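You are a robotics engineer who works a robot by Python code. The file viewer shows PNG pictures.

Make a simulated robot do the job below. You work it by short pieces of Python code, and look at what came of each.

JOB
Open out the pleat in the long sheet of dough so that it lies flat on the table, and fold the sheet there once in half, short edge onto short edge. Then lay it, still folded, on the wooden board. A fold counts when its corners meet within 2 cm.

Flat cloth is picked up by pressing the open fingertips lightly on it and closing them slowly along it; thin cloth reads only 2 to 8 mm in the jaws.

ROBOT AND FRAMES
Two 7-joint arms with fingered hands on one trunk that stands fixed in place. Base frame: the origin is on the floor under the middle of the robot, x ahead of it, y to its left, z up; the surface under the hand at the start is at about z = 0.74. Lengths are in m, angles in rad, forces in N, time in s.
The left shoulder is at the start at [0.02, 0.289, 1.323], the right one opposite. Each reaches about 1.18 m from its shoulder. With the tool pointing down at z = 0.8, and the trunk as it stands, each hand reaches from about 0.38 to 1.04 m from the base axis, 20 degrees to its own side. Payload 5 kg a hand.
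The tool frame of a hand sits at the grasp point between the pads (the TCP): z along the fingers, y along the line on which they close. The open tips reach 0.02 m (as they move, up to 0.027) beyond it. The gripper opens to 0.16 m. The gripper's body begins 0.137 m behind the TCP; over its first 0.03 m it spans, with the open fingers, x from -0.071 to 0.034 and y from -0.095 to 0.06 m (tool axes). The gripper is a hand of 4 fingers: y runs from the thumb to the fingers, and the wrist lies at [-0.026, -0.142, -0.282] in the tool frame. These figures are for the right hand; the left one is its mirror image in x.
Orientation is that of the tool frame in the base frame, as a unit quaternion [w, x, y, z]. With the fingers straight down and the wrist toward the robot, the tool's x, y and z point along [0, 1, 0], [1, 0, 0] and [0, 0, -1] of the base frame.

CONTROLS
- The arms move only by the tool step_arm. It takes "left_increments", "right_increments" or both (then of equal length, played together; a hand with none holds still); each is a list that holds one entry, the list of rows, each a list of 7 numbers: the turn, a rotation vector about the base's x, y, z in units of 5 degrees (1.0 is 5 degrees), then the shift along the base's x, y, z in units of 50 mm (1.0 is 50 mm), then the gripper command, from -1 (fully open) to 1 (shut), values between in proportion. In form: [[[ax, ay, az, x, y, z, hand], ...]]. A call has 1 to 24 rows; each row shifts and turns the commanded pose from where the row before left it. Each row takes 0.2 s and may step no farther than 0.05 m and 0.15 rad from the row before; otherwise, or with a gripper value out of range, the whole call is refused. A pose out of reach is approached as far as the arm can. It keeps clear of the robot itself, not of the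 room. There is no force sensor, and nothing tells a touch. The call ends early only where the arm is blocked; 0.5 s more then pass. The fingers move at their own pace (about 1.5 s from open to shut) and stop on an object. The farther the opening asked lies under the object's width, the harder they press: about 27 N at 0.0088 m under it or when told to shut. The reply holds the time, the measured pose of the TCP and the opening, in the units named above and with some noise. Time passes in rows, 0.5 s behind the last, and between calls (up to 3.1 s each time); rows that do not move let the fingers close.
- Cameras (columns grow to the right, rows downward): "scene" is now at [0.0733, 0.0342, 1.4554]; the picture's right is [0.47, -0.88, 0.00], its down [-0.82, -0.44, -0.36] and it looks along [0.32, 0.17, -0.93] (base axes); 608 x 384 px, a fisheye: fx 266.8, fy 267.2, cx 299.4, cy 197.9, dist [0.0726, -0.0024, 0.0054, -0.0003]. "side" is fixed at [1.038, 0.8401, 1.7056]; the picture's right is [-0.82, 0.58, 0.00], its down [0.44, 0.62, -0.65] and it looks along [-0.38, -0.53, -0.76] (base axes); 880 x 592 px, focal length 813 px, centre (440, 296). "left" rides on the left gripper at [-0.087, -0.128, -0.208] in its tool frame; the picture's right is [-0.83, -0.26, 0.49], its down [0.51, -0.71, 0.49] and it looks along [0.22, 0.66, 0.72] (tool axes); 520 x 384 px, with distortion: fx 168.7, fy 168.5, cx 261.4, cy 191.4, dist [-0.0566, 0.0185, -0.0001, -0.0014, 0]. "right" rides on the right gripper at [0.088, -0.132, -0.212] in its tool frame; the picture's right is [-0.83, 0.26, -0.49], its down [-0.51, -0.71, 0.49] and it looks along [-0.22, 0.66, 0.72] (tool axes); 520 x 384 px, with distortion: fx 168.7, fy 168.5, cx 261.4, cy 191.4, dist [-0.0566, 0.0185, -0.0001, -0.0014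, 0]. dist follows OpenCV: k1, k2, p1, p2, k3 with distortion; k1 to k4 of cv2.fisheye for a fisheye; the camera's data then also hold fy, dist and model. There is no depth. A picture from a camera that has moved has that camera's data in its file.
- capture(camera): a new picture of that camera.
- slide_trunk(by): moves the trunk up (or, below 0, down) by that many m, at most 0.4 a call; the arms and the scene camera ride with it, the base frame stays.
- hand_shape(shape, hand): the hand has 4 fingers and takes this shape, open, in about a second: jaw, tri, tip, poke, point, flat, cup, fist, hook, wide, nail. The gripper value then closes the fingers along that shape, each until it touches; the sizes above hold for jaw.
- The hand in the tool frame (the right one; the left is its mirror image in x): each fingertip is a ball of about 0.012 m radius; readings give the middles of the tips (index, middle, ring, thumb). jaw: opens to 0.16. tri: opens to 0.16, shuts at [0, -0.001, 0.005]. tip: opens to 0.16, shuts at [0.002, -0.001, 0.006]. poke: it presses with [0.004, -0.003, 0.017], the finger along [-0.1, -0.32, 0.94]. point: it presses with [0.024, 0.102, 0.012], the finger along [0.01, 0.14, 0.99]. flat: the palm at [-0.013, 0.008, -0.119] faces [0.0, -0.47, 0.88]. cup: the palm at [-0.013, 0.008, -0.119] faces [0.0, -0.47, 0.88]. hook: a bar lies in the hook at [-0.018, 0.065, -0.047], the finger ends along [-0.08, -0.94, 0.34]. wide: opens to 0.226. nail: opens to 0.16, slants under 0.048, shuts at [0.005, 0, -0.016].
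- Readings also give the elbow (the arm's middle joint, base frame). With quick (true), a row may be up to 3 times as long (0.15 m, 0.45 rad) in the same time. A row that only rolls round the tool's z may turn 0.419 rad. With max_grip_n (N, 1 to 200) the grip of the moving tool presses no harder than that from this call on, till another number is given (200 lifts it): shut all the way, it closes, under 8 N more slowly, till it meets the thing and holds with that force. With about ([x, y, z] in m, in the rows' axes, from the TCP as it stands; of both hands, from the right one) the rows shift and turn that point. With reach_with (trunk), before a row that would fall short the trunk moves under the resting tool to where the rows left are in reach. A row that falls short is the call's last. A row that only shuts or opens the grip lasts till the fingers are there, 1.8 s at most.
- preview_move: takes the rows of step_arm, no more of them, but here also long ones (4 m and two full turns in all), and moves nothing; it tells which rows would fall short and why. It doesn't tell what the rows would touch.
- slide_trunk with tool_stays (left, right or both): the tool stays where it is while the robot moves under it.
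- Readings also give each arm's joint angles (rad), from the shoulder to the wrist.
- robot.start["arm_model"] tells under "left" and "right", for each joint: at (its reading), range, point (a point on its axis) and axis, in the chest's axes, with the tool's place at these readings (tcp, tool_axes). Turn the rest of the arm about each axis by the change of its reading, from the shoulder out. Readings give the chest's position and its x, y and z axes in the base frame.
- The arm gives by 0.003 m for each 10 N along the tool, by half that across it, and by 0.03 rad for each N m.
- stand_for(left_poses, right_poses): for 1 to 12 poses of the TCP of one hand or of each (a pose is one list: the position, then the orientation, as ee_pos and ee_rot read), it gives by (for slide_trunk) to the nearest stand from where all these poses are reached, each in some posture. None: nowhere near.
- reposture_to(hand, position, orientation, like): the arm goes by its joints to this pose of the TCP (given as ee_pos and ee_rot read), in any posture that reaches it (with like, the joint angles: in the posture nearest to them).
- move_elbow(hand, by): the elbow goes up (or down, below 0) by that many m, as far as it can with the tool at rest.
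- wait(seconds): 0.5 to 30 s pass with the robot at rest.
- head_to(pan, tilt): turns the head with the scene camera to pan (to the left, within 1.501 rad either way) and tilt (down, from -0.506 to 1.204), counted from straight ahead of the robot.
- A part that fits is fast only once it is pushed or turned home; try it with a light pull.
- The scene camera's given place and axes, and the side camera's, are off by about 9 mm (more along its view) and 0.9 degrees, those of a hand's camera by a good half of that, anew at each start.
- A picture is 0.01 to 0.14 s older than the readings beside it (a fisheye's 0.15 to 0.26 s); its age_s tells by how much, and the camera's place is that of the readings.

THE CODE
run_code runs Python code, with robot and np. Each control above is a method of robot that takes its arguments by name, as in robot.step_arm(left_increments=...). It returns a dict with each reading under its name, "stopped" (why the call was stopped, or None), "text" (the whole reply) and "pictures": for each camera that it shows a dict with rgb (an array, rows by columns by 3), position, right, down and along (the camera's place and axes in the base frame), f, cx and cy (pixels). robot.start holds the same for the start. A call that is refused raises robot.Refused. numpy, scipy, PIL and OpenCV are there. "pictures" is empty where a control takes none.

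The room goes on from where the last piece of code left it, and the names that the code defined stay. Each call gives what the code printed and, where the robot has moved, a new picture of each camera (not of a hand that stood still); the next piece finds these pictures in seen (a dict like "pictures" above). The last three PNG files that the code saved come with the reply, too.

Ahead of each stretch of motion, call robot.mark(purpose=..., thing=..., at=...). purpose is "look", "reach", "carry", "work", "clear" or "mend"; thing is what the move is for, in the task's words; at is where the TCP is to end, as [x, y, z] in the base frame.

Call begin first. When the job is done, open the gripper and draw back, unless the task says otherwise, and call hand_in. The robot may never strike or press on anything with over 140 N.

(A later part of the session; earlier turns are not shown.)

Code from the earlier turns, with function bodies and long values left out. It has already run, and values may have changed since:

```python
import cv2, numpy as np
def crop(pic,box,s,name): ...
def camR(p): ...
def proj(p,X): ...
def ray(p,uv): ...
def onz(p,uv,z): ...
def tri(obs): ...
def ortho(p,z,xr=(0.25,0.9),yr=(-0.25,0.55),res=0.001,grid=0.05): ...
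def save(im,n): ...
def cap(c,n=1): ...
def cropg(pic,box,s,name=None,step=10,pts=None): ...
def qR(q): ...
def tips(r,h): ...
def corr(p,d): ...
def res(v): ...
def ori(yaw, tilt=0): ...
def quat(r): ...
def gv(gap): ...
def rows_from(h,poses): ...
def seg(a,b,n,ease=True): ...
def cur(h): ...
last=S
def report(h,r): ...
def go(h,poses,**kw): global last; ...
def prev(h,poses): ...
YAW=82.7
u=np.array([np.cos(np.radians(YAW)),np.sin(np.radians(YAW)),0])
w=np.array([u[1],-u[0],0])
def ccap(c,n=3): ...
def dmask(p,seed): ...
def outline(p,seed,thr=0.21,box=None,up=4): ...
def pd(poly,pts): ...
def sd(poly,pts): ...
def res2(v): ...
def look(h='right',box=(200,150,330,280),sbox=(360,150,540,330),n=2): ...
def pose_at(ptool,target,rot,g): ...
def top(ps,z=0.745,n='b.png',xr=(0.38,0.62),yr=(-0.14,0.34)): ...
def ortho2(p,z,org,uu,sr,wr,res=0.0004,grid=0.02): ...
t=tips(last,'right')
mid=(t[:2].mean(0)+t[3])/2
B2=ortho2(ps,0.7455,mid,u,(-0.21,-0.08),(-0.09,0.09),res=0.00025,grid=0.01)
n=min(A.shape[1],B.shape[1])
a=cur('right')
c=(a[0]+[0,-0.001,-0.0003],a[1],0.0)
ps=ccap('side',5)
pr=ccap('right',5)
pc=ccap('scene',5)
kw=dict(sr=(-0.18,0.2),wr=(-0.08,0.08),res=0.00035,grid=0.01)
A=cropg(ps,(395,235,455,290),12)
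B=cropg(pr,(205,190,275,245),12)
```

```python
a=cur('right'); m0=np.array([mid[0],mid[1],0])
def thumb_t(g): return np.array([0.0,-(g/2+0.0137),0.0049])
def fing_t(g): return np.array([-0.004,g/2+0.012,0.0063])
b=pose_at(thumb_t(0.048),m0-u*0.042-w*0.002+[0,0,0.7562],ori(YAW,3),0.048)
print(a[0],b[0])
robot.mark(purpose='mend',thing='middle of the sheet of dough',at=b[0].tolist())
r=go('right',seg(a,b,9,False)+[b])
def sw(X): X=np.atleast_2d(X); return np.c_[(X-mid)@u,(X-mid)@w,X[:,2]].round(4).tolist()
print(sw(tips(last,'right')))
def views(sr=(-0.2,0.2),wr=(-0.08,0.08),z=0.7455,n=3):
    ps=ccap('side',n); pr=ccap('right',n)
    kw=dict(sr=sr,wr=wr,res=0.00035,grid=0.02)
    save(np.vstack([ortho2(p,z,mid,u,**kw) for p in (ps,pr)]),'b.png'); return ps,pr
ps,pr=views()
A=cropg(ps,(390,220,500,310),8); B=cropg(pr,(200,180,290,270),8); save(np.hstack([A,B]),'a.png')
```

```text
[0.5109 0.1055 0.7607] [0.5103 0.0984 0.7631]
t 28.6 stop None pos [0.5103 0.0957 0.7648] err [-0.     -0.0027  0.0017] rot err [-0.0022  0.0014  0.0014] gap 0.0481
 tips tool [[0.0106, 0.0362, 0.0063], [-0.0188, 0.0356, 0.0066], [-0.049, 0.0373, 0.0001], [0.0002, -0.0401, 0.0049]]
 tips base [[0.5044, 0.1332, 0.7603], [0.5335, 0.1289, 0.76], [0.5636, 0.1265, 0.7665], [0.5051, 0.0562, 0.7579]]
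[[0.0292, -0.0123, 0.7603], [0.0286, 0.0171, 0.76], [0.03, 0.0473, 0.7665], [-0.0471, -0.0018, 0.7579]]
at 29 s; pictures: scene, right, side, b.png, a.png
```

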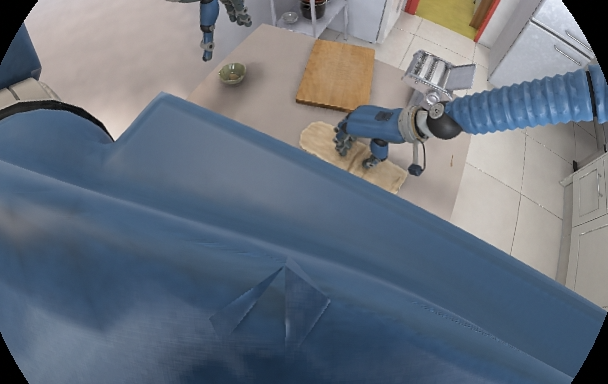

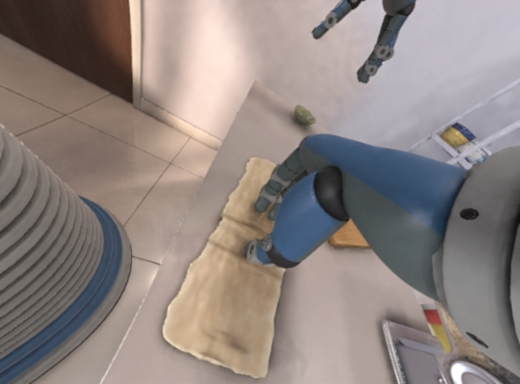

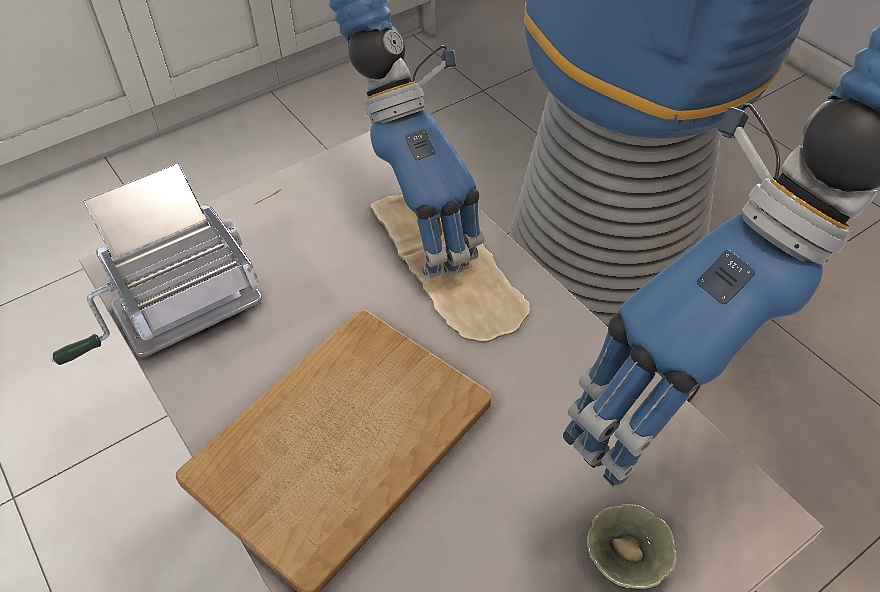

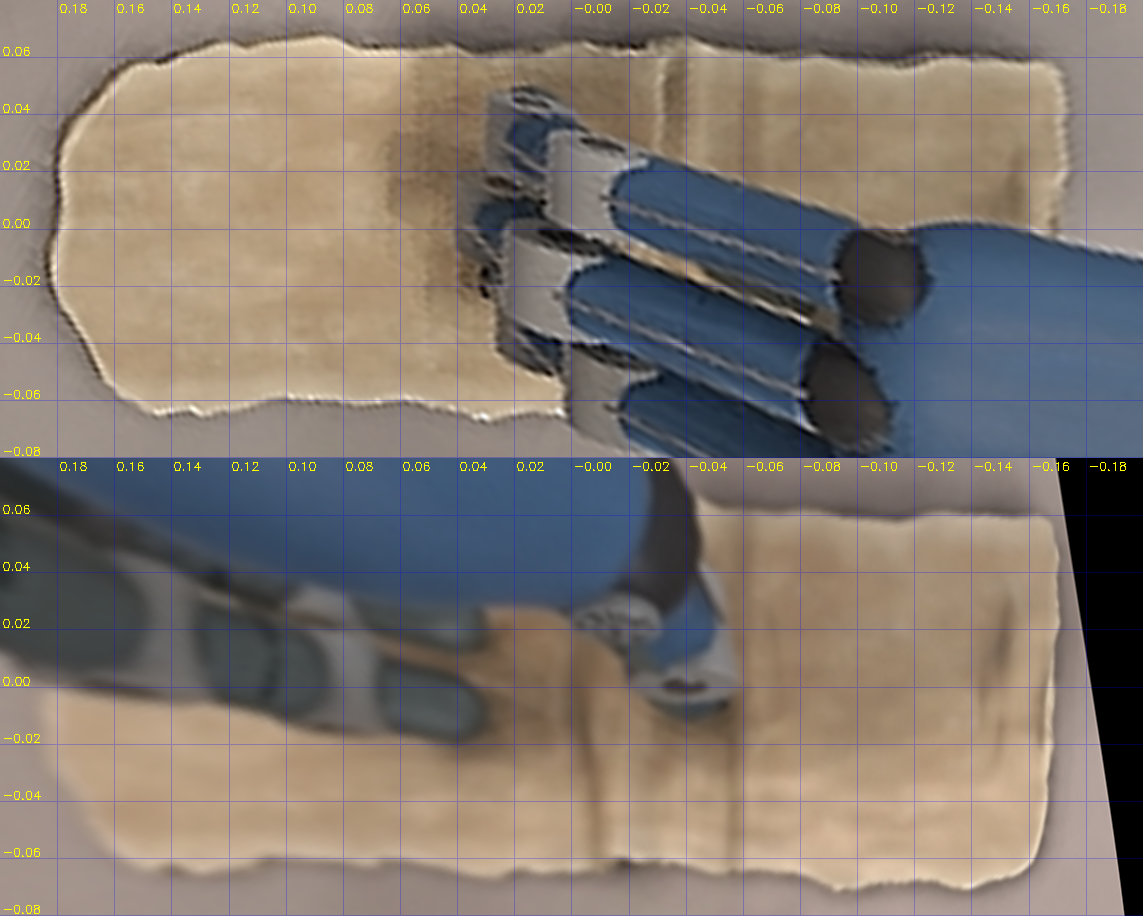

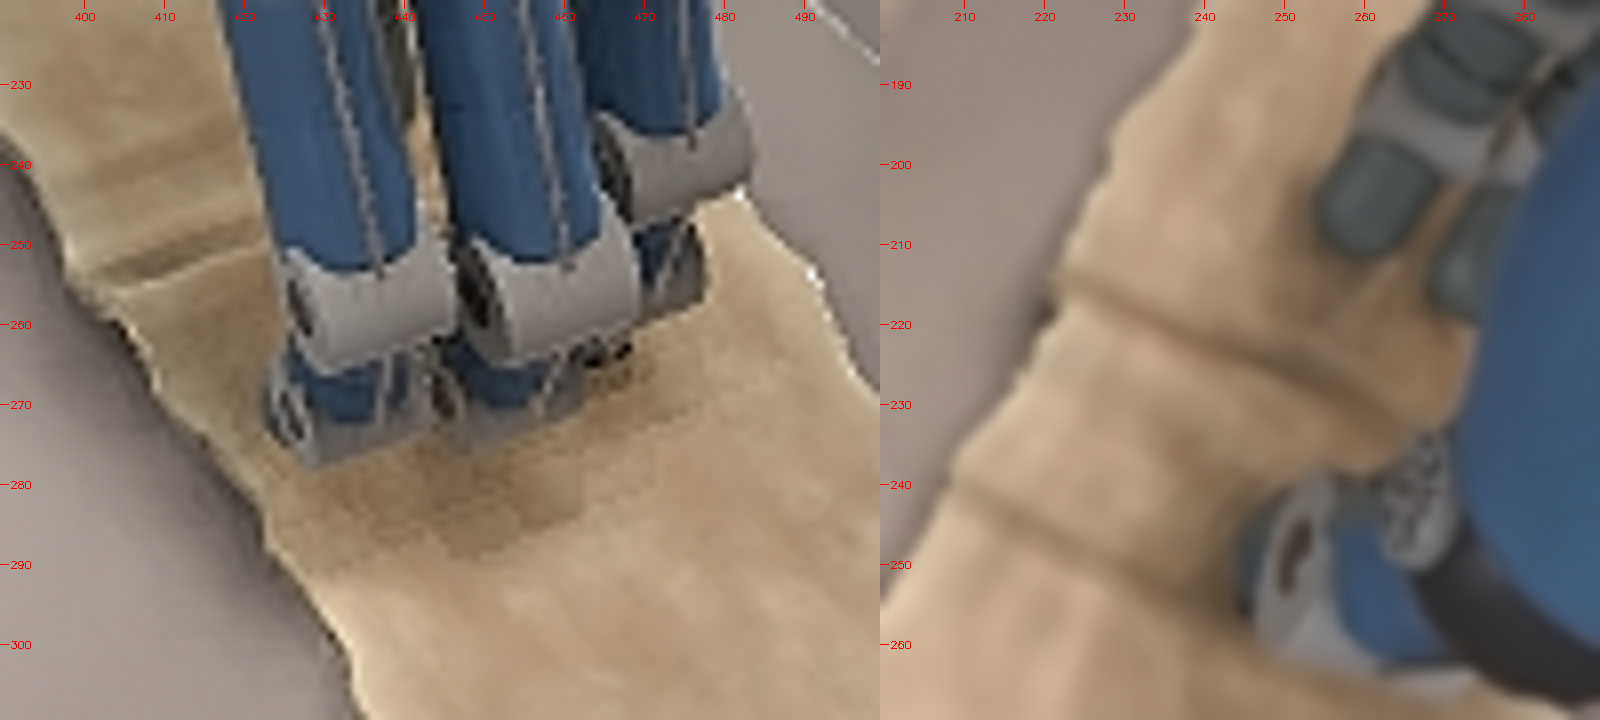

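```python
a=cur('right'); g=0.04
p1=(a[0]+u*0.002+[0,0,0.006],ori(YAW,1),0.045)
p2=pose_at(fing_t(g),m0+u*0.0345+w*0.002+[0,0,0.762],ori(YAW,-3),g)
p3=pose_at(fing_t(g),m0+u*0.0345+w*0.002+[0,0,0.7537],ori(YAW,-3),g)
g=0.02
p4=pose_at(fing_t(g),m0+u*0.0135+w*0.002+[0,0,0.7535],ori(YAW,-4.5),g)
robot.mark(purpose='reach',thing='middle of the sheet of dough',at=p4[0].tolist())
r=go('right',[p1]+seg(p1,p2,2,False)+seg(p2,p3,2,False)+[p3]+seg(p3,p4,6,False))
print(sw(tips(last,'right')))
ps,pr=views()
A=cropg(ps,(390,220,500,310),8); B=cropg(pr,(200,180,290,270),8); save(np.hstack([A,B]),'a.png')
```

```text
t 31.6 stop None pos [0.5085 0.0926 0.7626] err [-0.0014 -0.0025  0.0011] rot err [ 0.0004  0.0009 -0.0028] gap 0.0191
 tips tool [[0.0114, 0.0183, 0.0044], [-0.0183, 0.0196, 0.0049], [-0.0477, 0.0214, 0.0002], [0.0013, -0.0132, 0.0015]]
 tips base [[0.4995, 0.1118, 0.7568], [0.5291, 0.1092, 0.7562], [0.5586, 0.1075, 0.7607], [0.5055, 0.0796, 0.7621]]
[[0.0073, -0.0144, 0.7568], [0.0085, 0.0153, 0.7562], [0.0106, 0.0447, 0.7607], [-0.0239, -0.0044, 0.7621]]
at 32 s; pictures: scene, right, side, b.png, a.png
```

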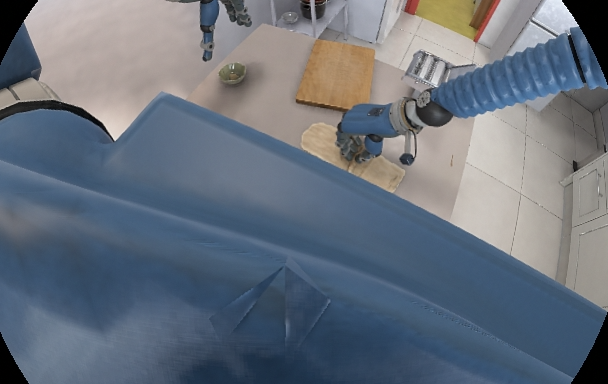

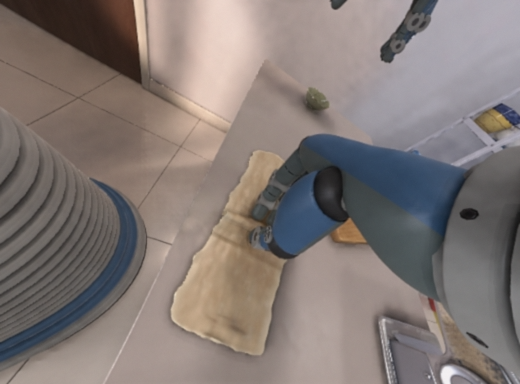

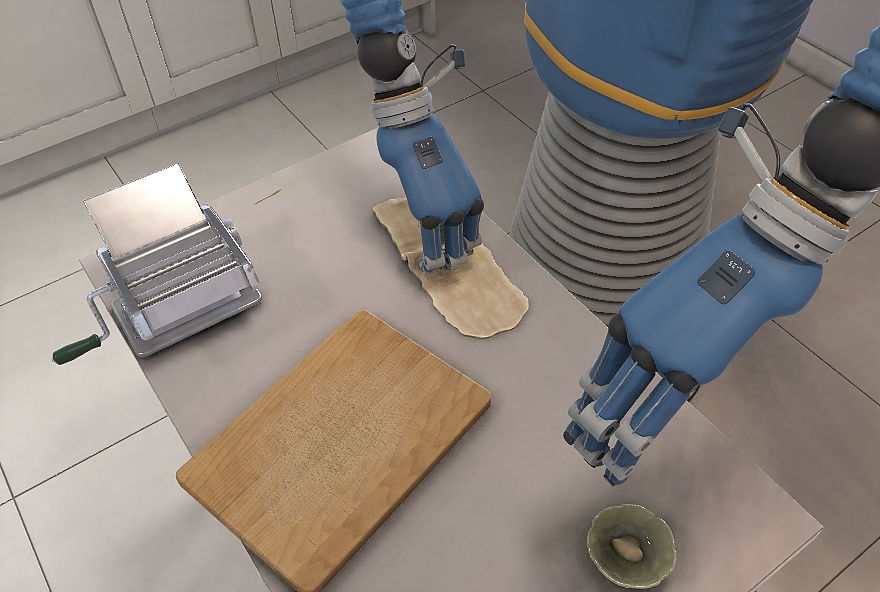

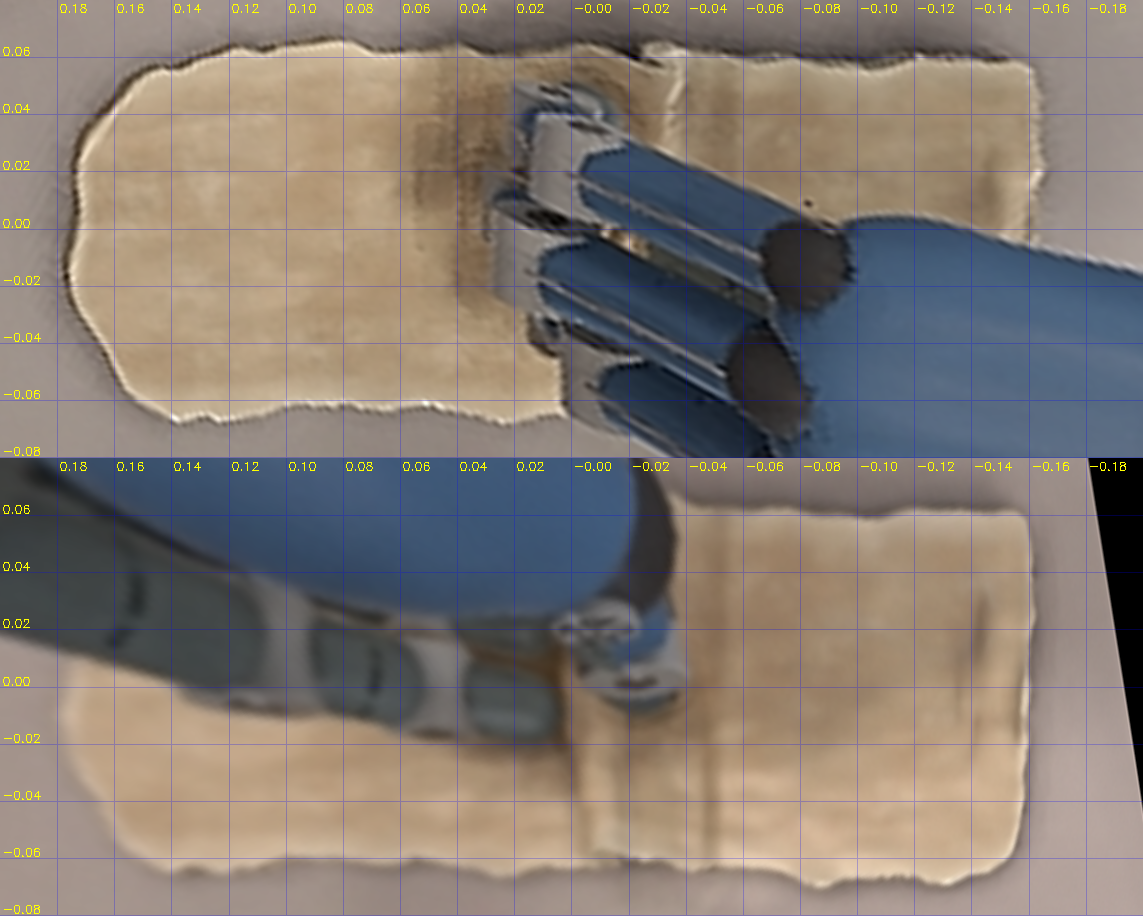

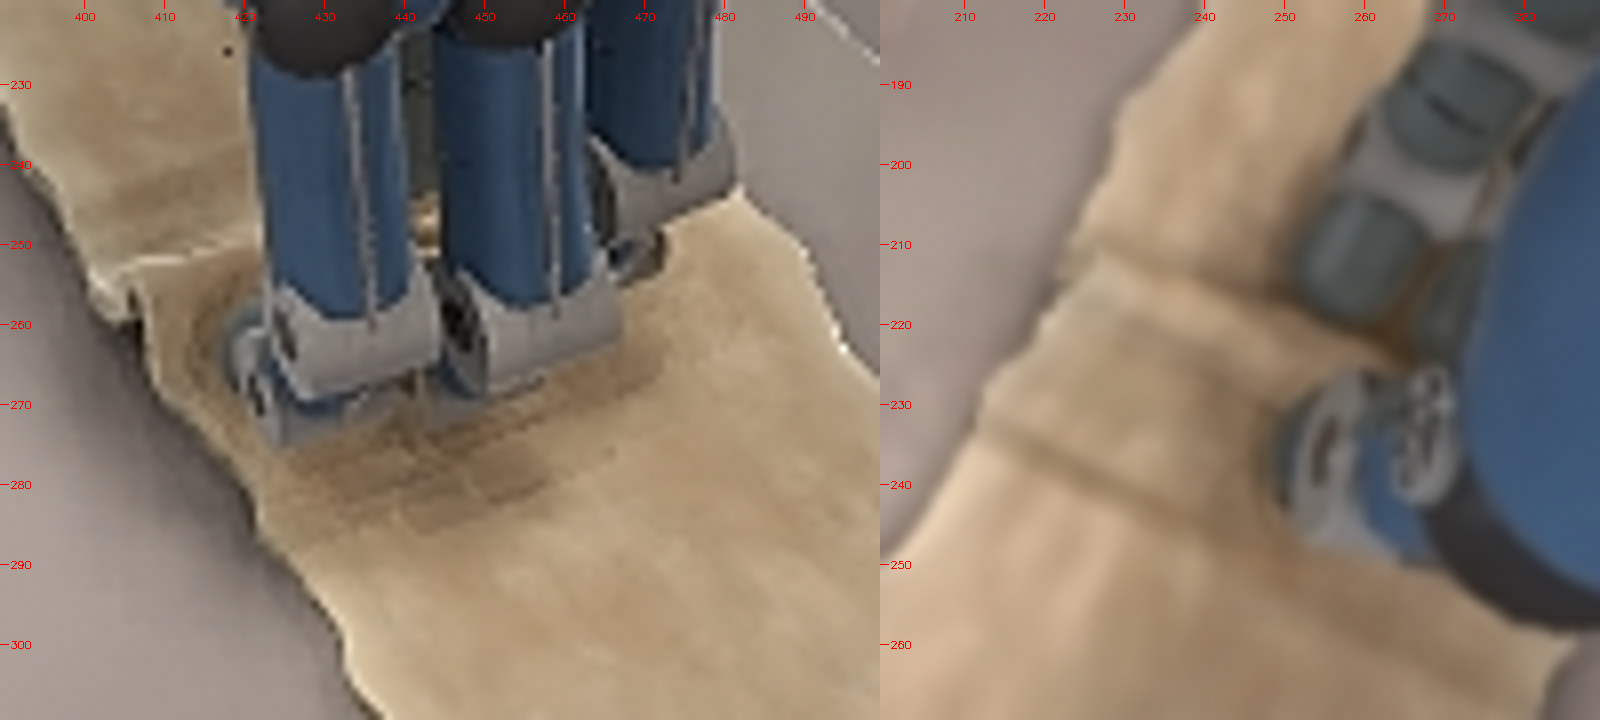

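```python
a=cur('right'); g=0.04
p1=(a[0]+u*0.003+[0,0,0.007],ori(YAW,-4.5),0.026)
p2=pose_at(fing_t(g),m0+u*0.037+w*0.003+[0,0,0.762],ori(YAW,-7),g)
p3=pose_at(fing_t(g),m0+u*0.037+w*0.003+[0,0,0.7522],ori(YAW,-7),g)
g=0.024
p4=pose_at(fing_t(g),m0+u*0.015+w*0.003+[0,0,0.7505],ori(YAW,-7),g)
robot.mark(purpose='mend',thing='middle of the sheet of dough',at=p4[0].tolist())
r=go('right',[p1]+seg(p1,p2,2,False)+seg(p2,p3,2,False)+[p3]+seg(p3,p4,6,False))
print(sw(tips(last,'right')))
ps,pr=views()
A=cropg(ps,(390,220,500,310),8); B=cropg(pr,(200,180,290,270),8); save(np.hstack([A,B]),'a.png')
```

```text
t 34.8 stop None pos [0.5101 0.0943 0.7639] err [-0.0008 -0.0006  0.0042] rot err [ 0.0101  0.0034 -0.0032] gap 0.0233
 tips tool [[0.0115, 0.0227, 0.0061], [-0.0192, 0.0231, 0.0065], [-0.0484, 0.0219, 0.0], [0.0005, -0.0179, 0.0034]]
 tips base [[0.5015, 0.1175, 0.7553], [0.532, 0.1138, 0.7548], [0.5609, 0.1096, 0.7612], [0.5072, 0.0764, 0.7625]]
[[0.0132, -0.0132, 0.7553], [0.0135, 0.0175, 0.7548], [0.0129, 0.0468, 0.7612], [-0.0269, -0.0023, 0.7625]]
at 35 s; pictures: scene, side, b.png, a.png
```

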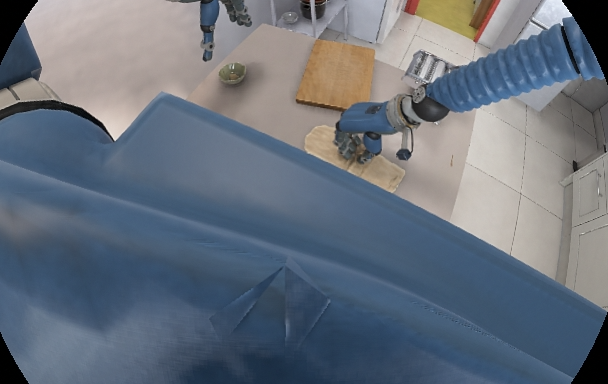

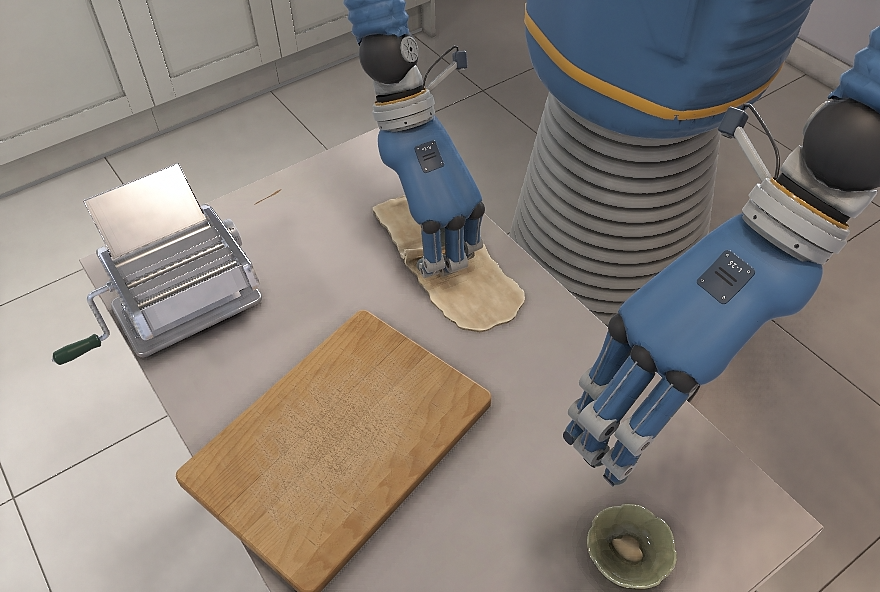

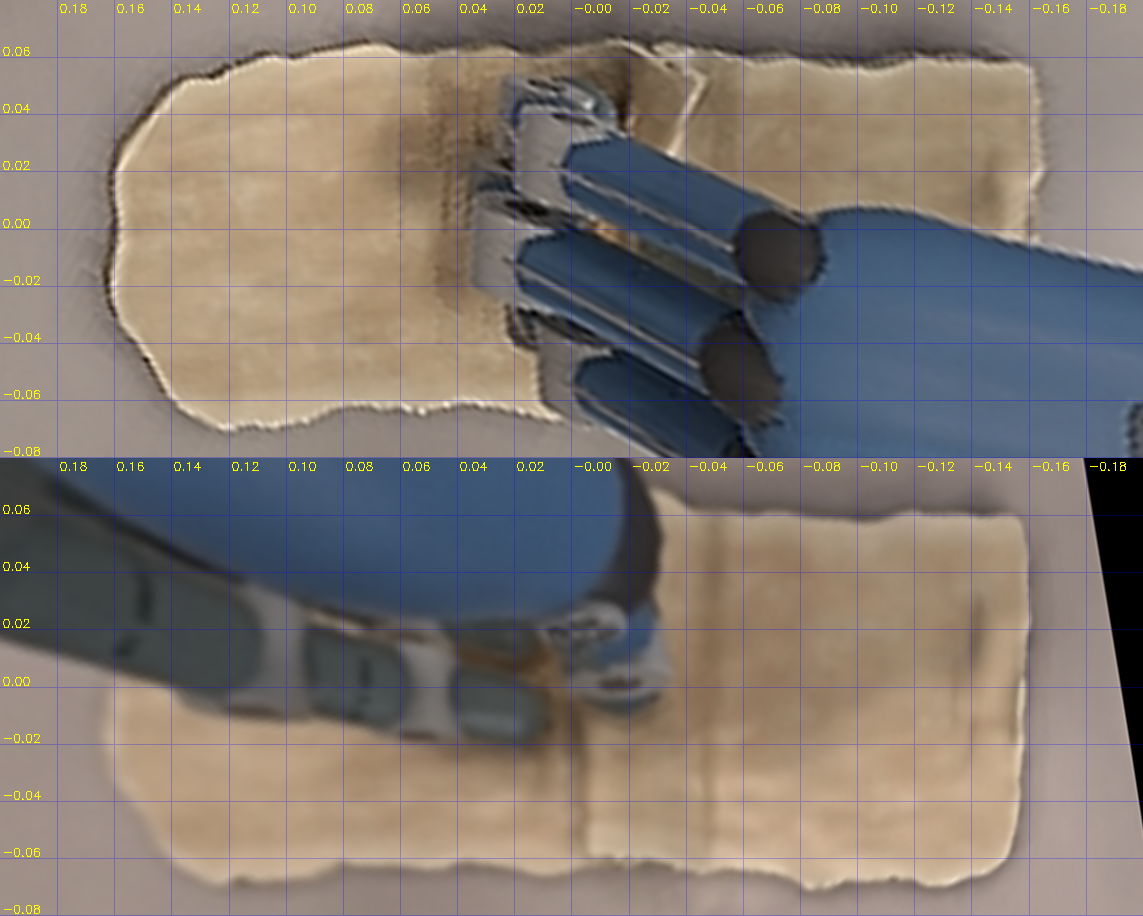

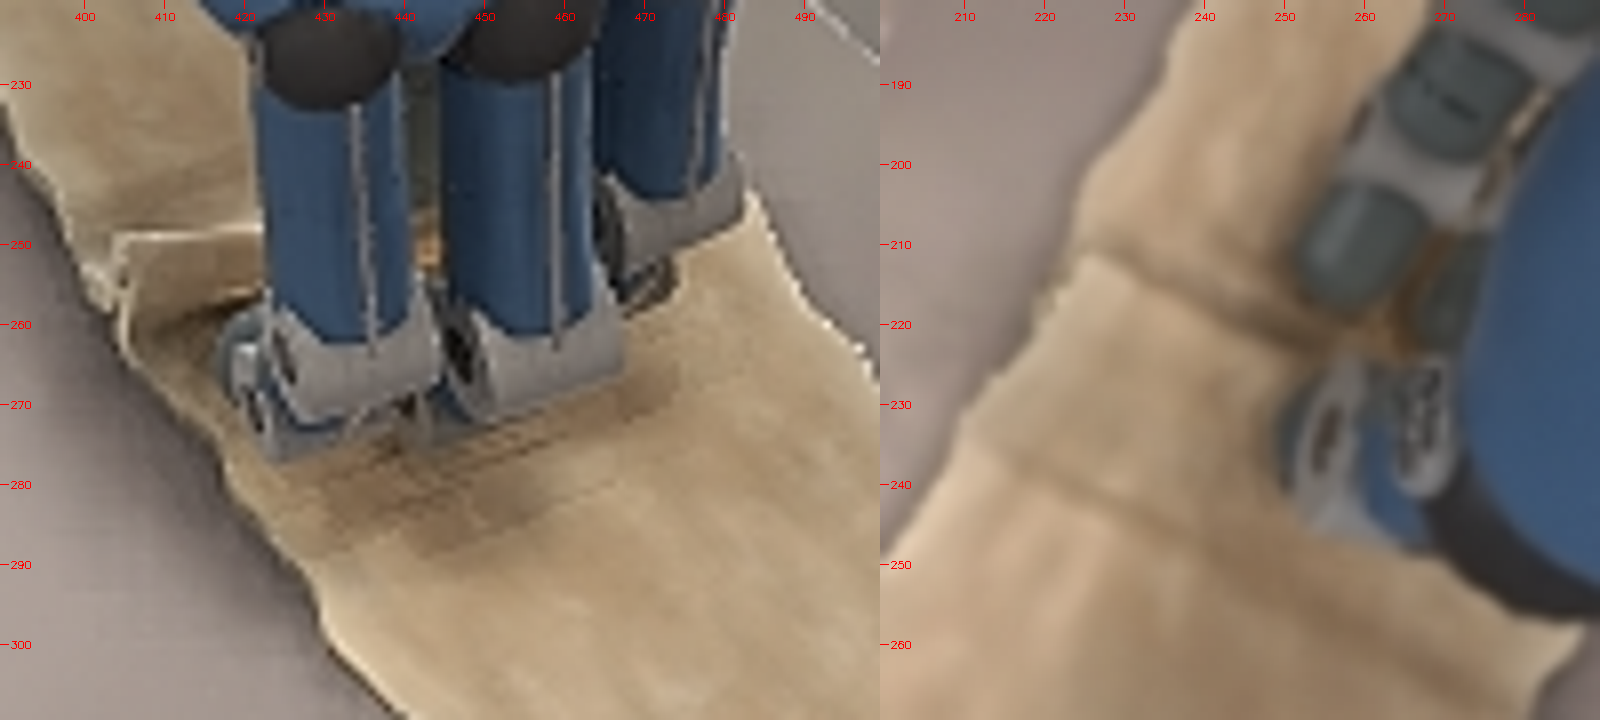

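```python
a=cur('right')
o=ori(YAW,-2); p5=(np.array([*(m0-u*0.0165-w*0.001)[:2],0.7575]),o,0.0)
print(a[0],p5[0])
robot.mark(purpose='reach',thing='middle of the sheet of dough',at=p5[0].tolist())
r=go('right',seg(a,p5,7,False)+[p5])
print(sw(tips(last,'right')))
ps,pr=views()
A=cropg(ps,(390,220,500,310),8); B=cropg(pr,(200,180,290,270),8); save(np.hstack([A,B]),'a.png')
```

```text
[0.5109 0.0949 0.7597] [0.5098 0.0865 0.7575]
t 37.2 stop None pos [0.5093 0.0857 0.7628] err [-0.0005 -0.0008  0.0053] rot err [ 0.0029  0.0016 -0.0007] gap 0.008
 tips tool [[0.0108, 0.0138, 0.0041], [-0.0194, 0.0128, 0.0049], [-0.048, 0.0132, 0.0003], [0.0015, -0.0019, 0.0002]]
 tips base [[0.5003, 0.1006, 0.7583], [0.5301, 0.0958, 0.7575], [0.5586, 0.0926, 0.762], [0.5076, 0.084, 0.7627]]
[[-0.0037, -0.0122, 0.7583], [-0.0047, 0.018, 0.7575], [-0.0042, 0.0466, 0.762], [-0.0192, -0.0029, 0.7627]]
at 37 s; pictures: scene, right, side, b.png, a.png
```

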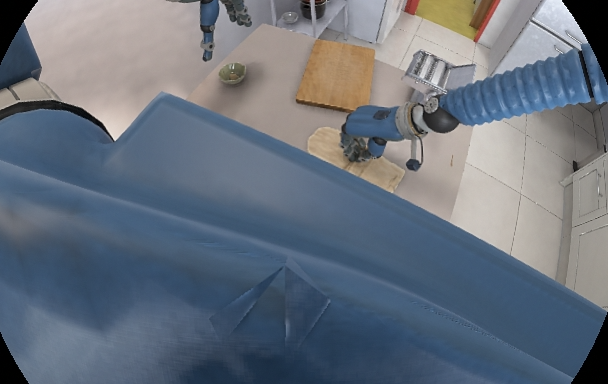

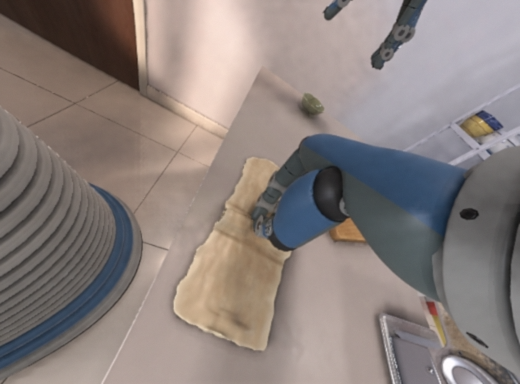

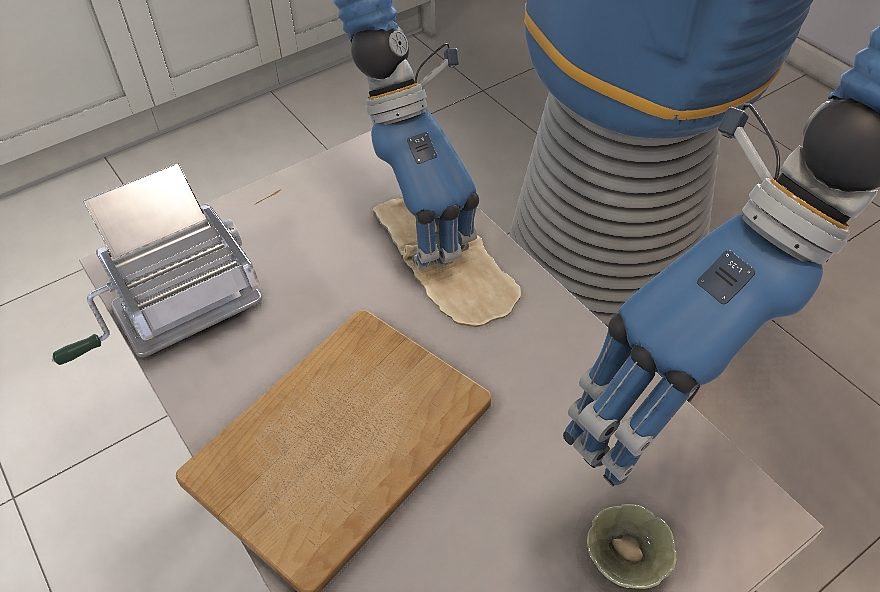

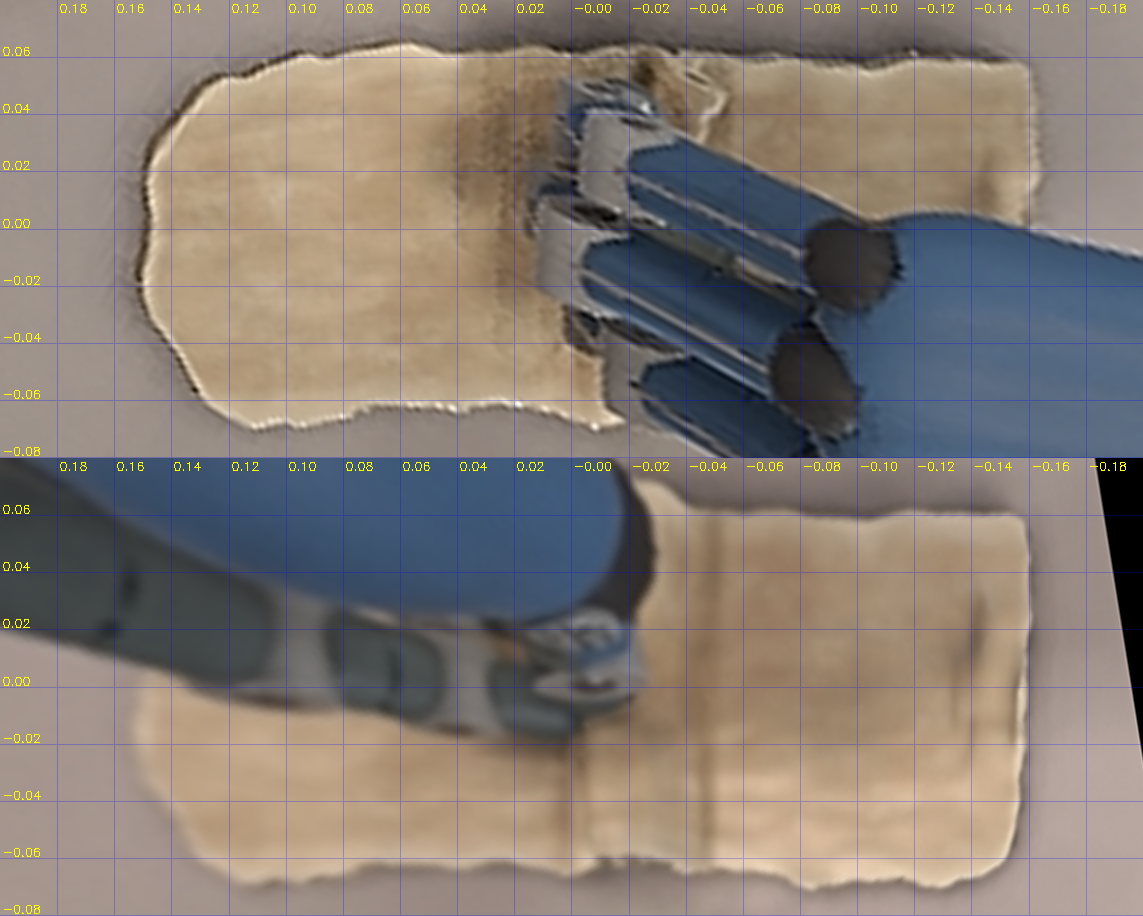

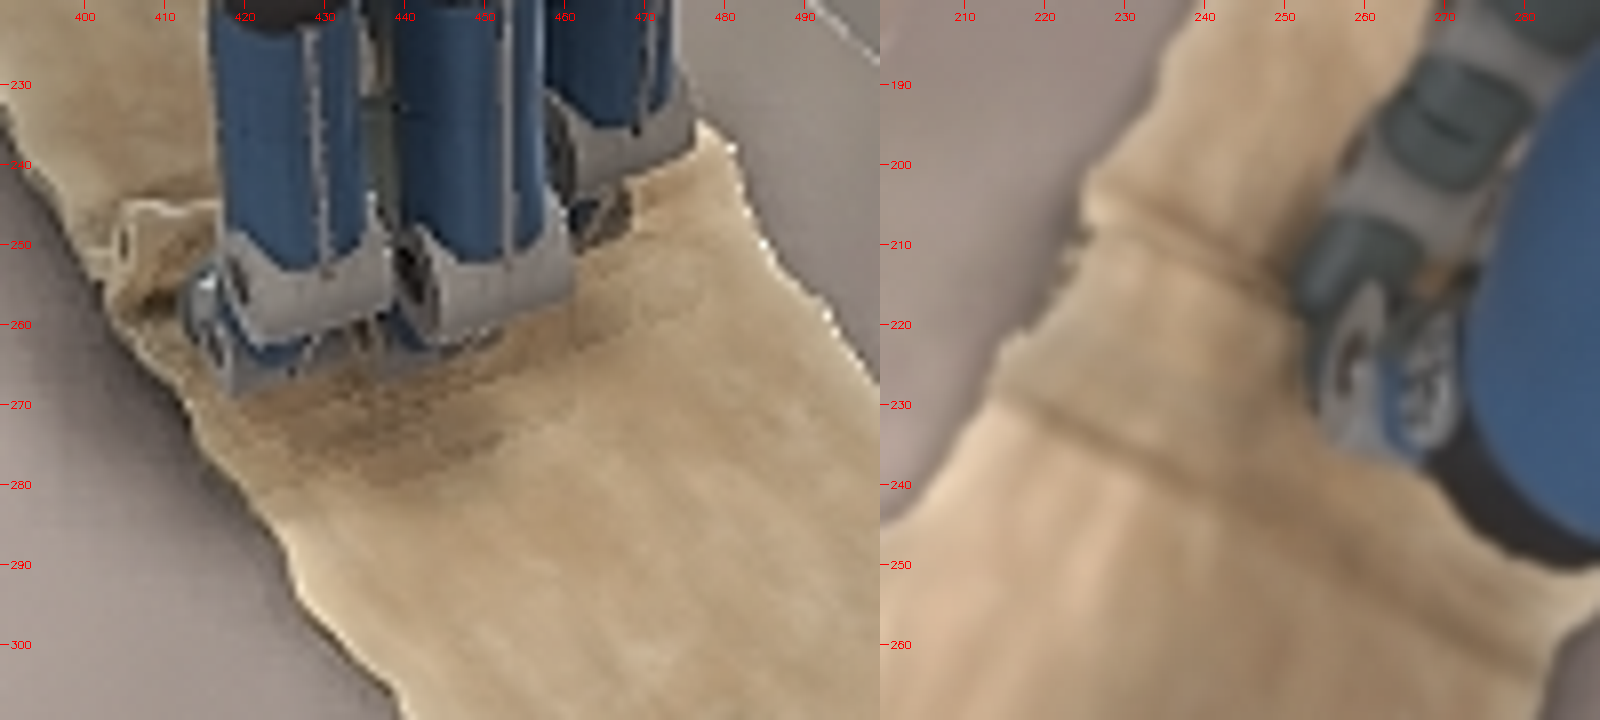

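```python
a=cur('right'); b=(a[0]+[0,0,0.033],ori(YAW,0),0.0)
robot.mark(purpose='work',thing='sheet of dough, fold in half',at=(a[0]+[0,0,0.15]).tolist())
r=go('right',seg(a,b,6,False))
print(sw(tips(last,'right')))
ps,pr=views()
A=cropg(ps,(380,200,500,310),7); B=cropg(pr,(195,170,305,280),7); save(np.hstack([A,B]),'a.png')
```

```text
t 38.9 stop None pos [0.5081 0.0848 0.7928] err [-0.0017 -0.0017  0.0023] rot err [ 0.      0.     -0.0027] gap 0.0057
 tips tool [[0.0099, 0.013, 0.0053], [-0.0195, 0.0102, 0.004], [-0.048, 0.0105, 0.0002], [0.0007, -0.0008, 0.0006]]
 tips base [[0.5, 0.099, 0.7875], [0.5288, 0.0924, 0.7888], [0.5571, 0.089, 0.7926], [0.5073, 0.0841, 0.7922]]
[[-0.0054, -0.0123, 0.7875], [-0.0082, 0.017, 0.7888], [-0.008, 0.0455, 0.7926], [-0.0192, -0.0032, 0.7922]]
at 39 s; pictures: scene, right, side, b.png, a.png
```

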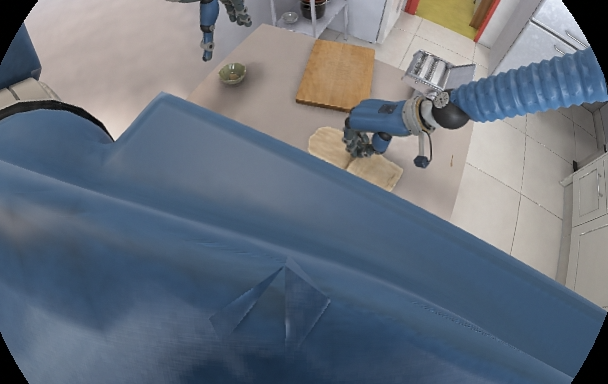

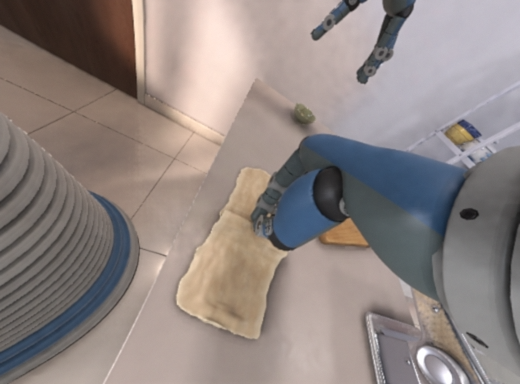

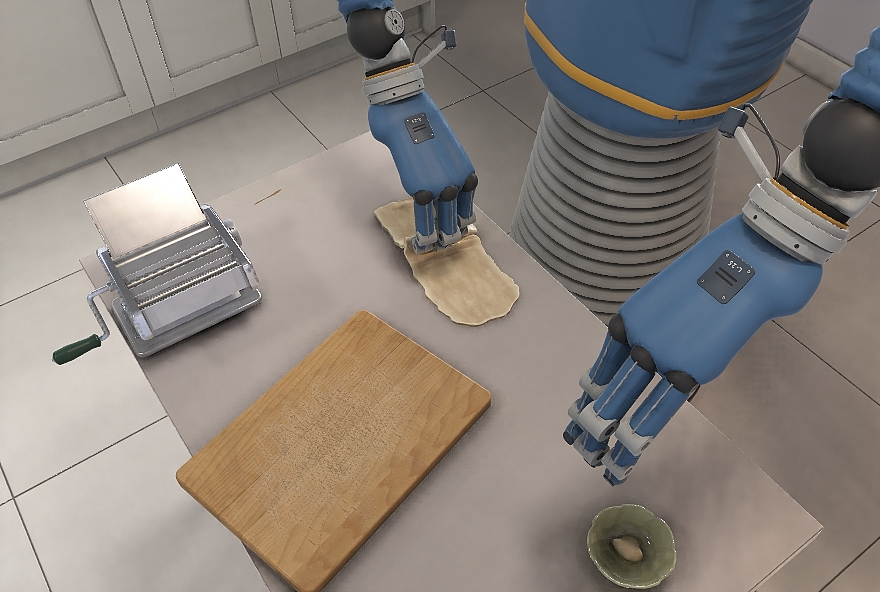

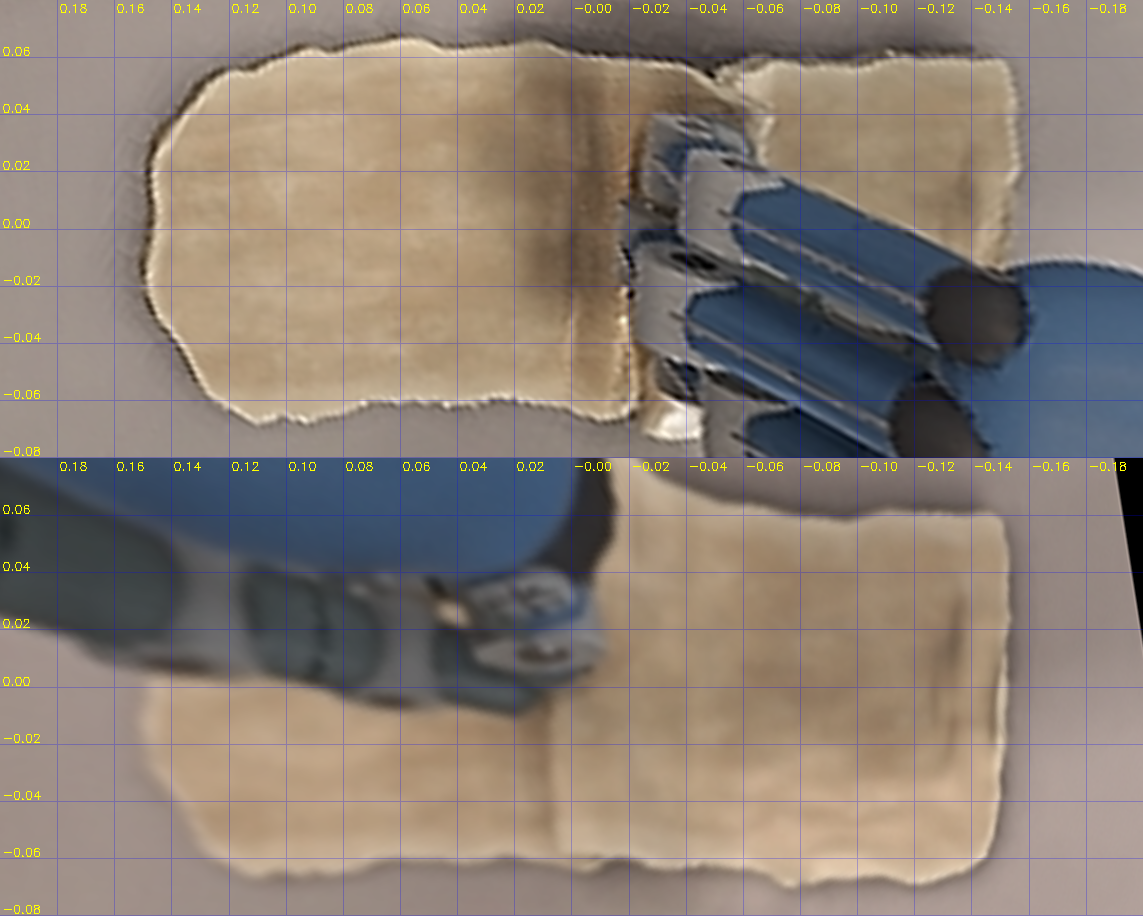

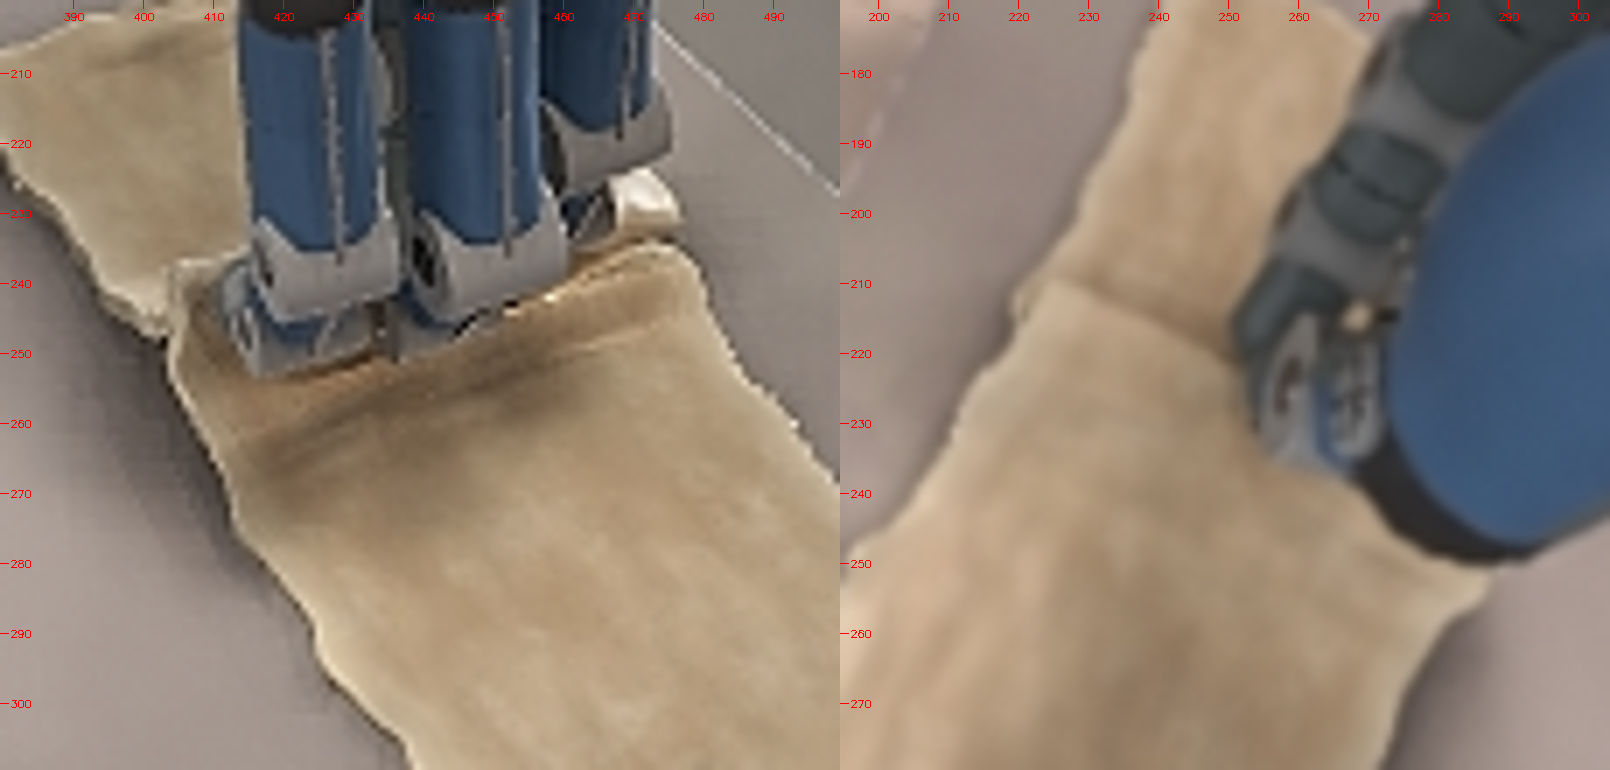

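```python
a=cur('right'); b=(a[0]+[0,0,0.055],ori(YAW,0),0.0)
r=go('right',seg(a,b,7,False))
print(sw(tips(last,'right')))
ps,pr=views()
A=cropg(ps,(360,170,520,330),5); B=cropg(pr,(170,160,330,320),5); save(np.hstack([A,B]),'a.png')
```

```text
t 40.9 stop None pos [0.5089 0.0827 0.847 ] err [-0.0009 -0.0038  0.0015] rot err [ 0.      0.     -0.0027] gap 0.0
 tips tool [[0.011, 0.0109, 0.006], [-0.0186, 0.0059, 0.0048], [-0.0481, 0.0088, -0.0001], [0.0, -0.0048, 0.0027]]
 tips base [[0.4994, 0.0949, 0.841], [0.5281, 0.0861, 0.8422], [0.5577, 0.0852, 0.8471], [0.5083, 0.0779, 0.8443]]
[[-0.0094, -0.0124, 0.841], [-0.0145, 0.0172, 0.8422], [-0.0117, 0.0467, 0.8471], [-0.0252, -0.0014, 0.8443]]
at 41 s; pictures: scene, right, side, b.png, a.png
```

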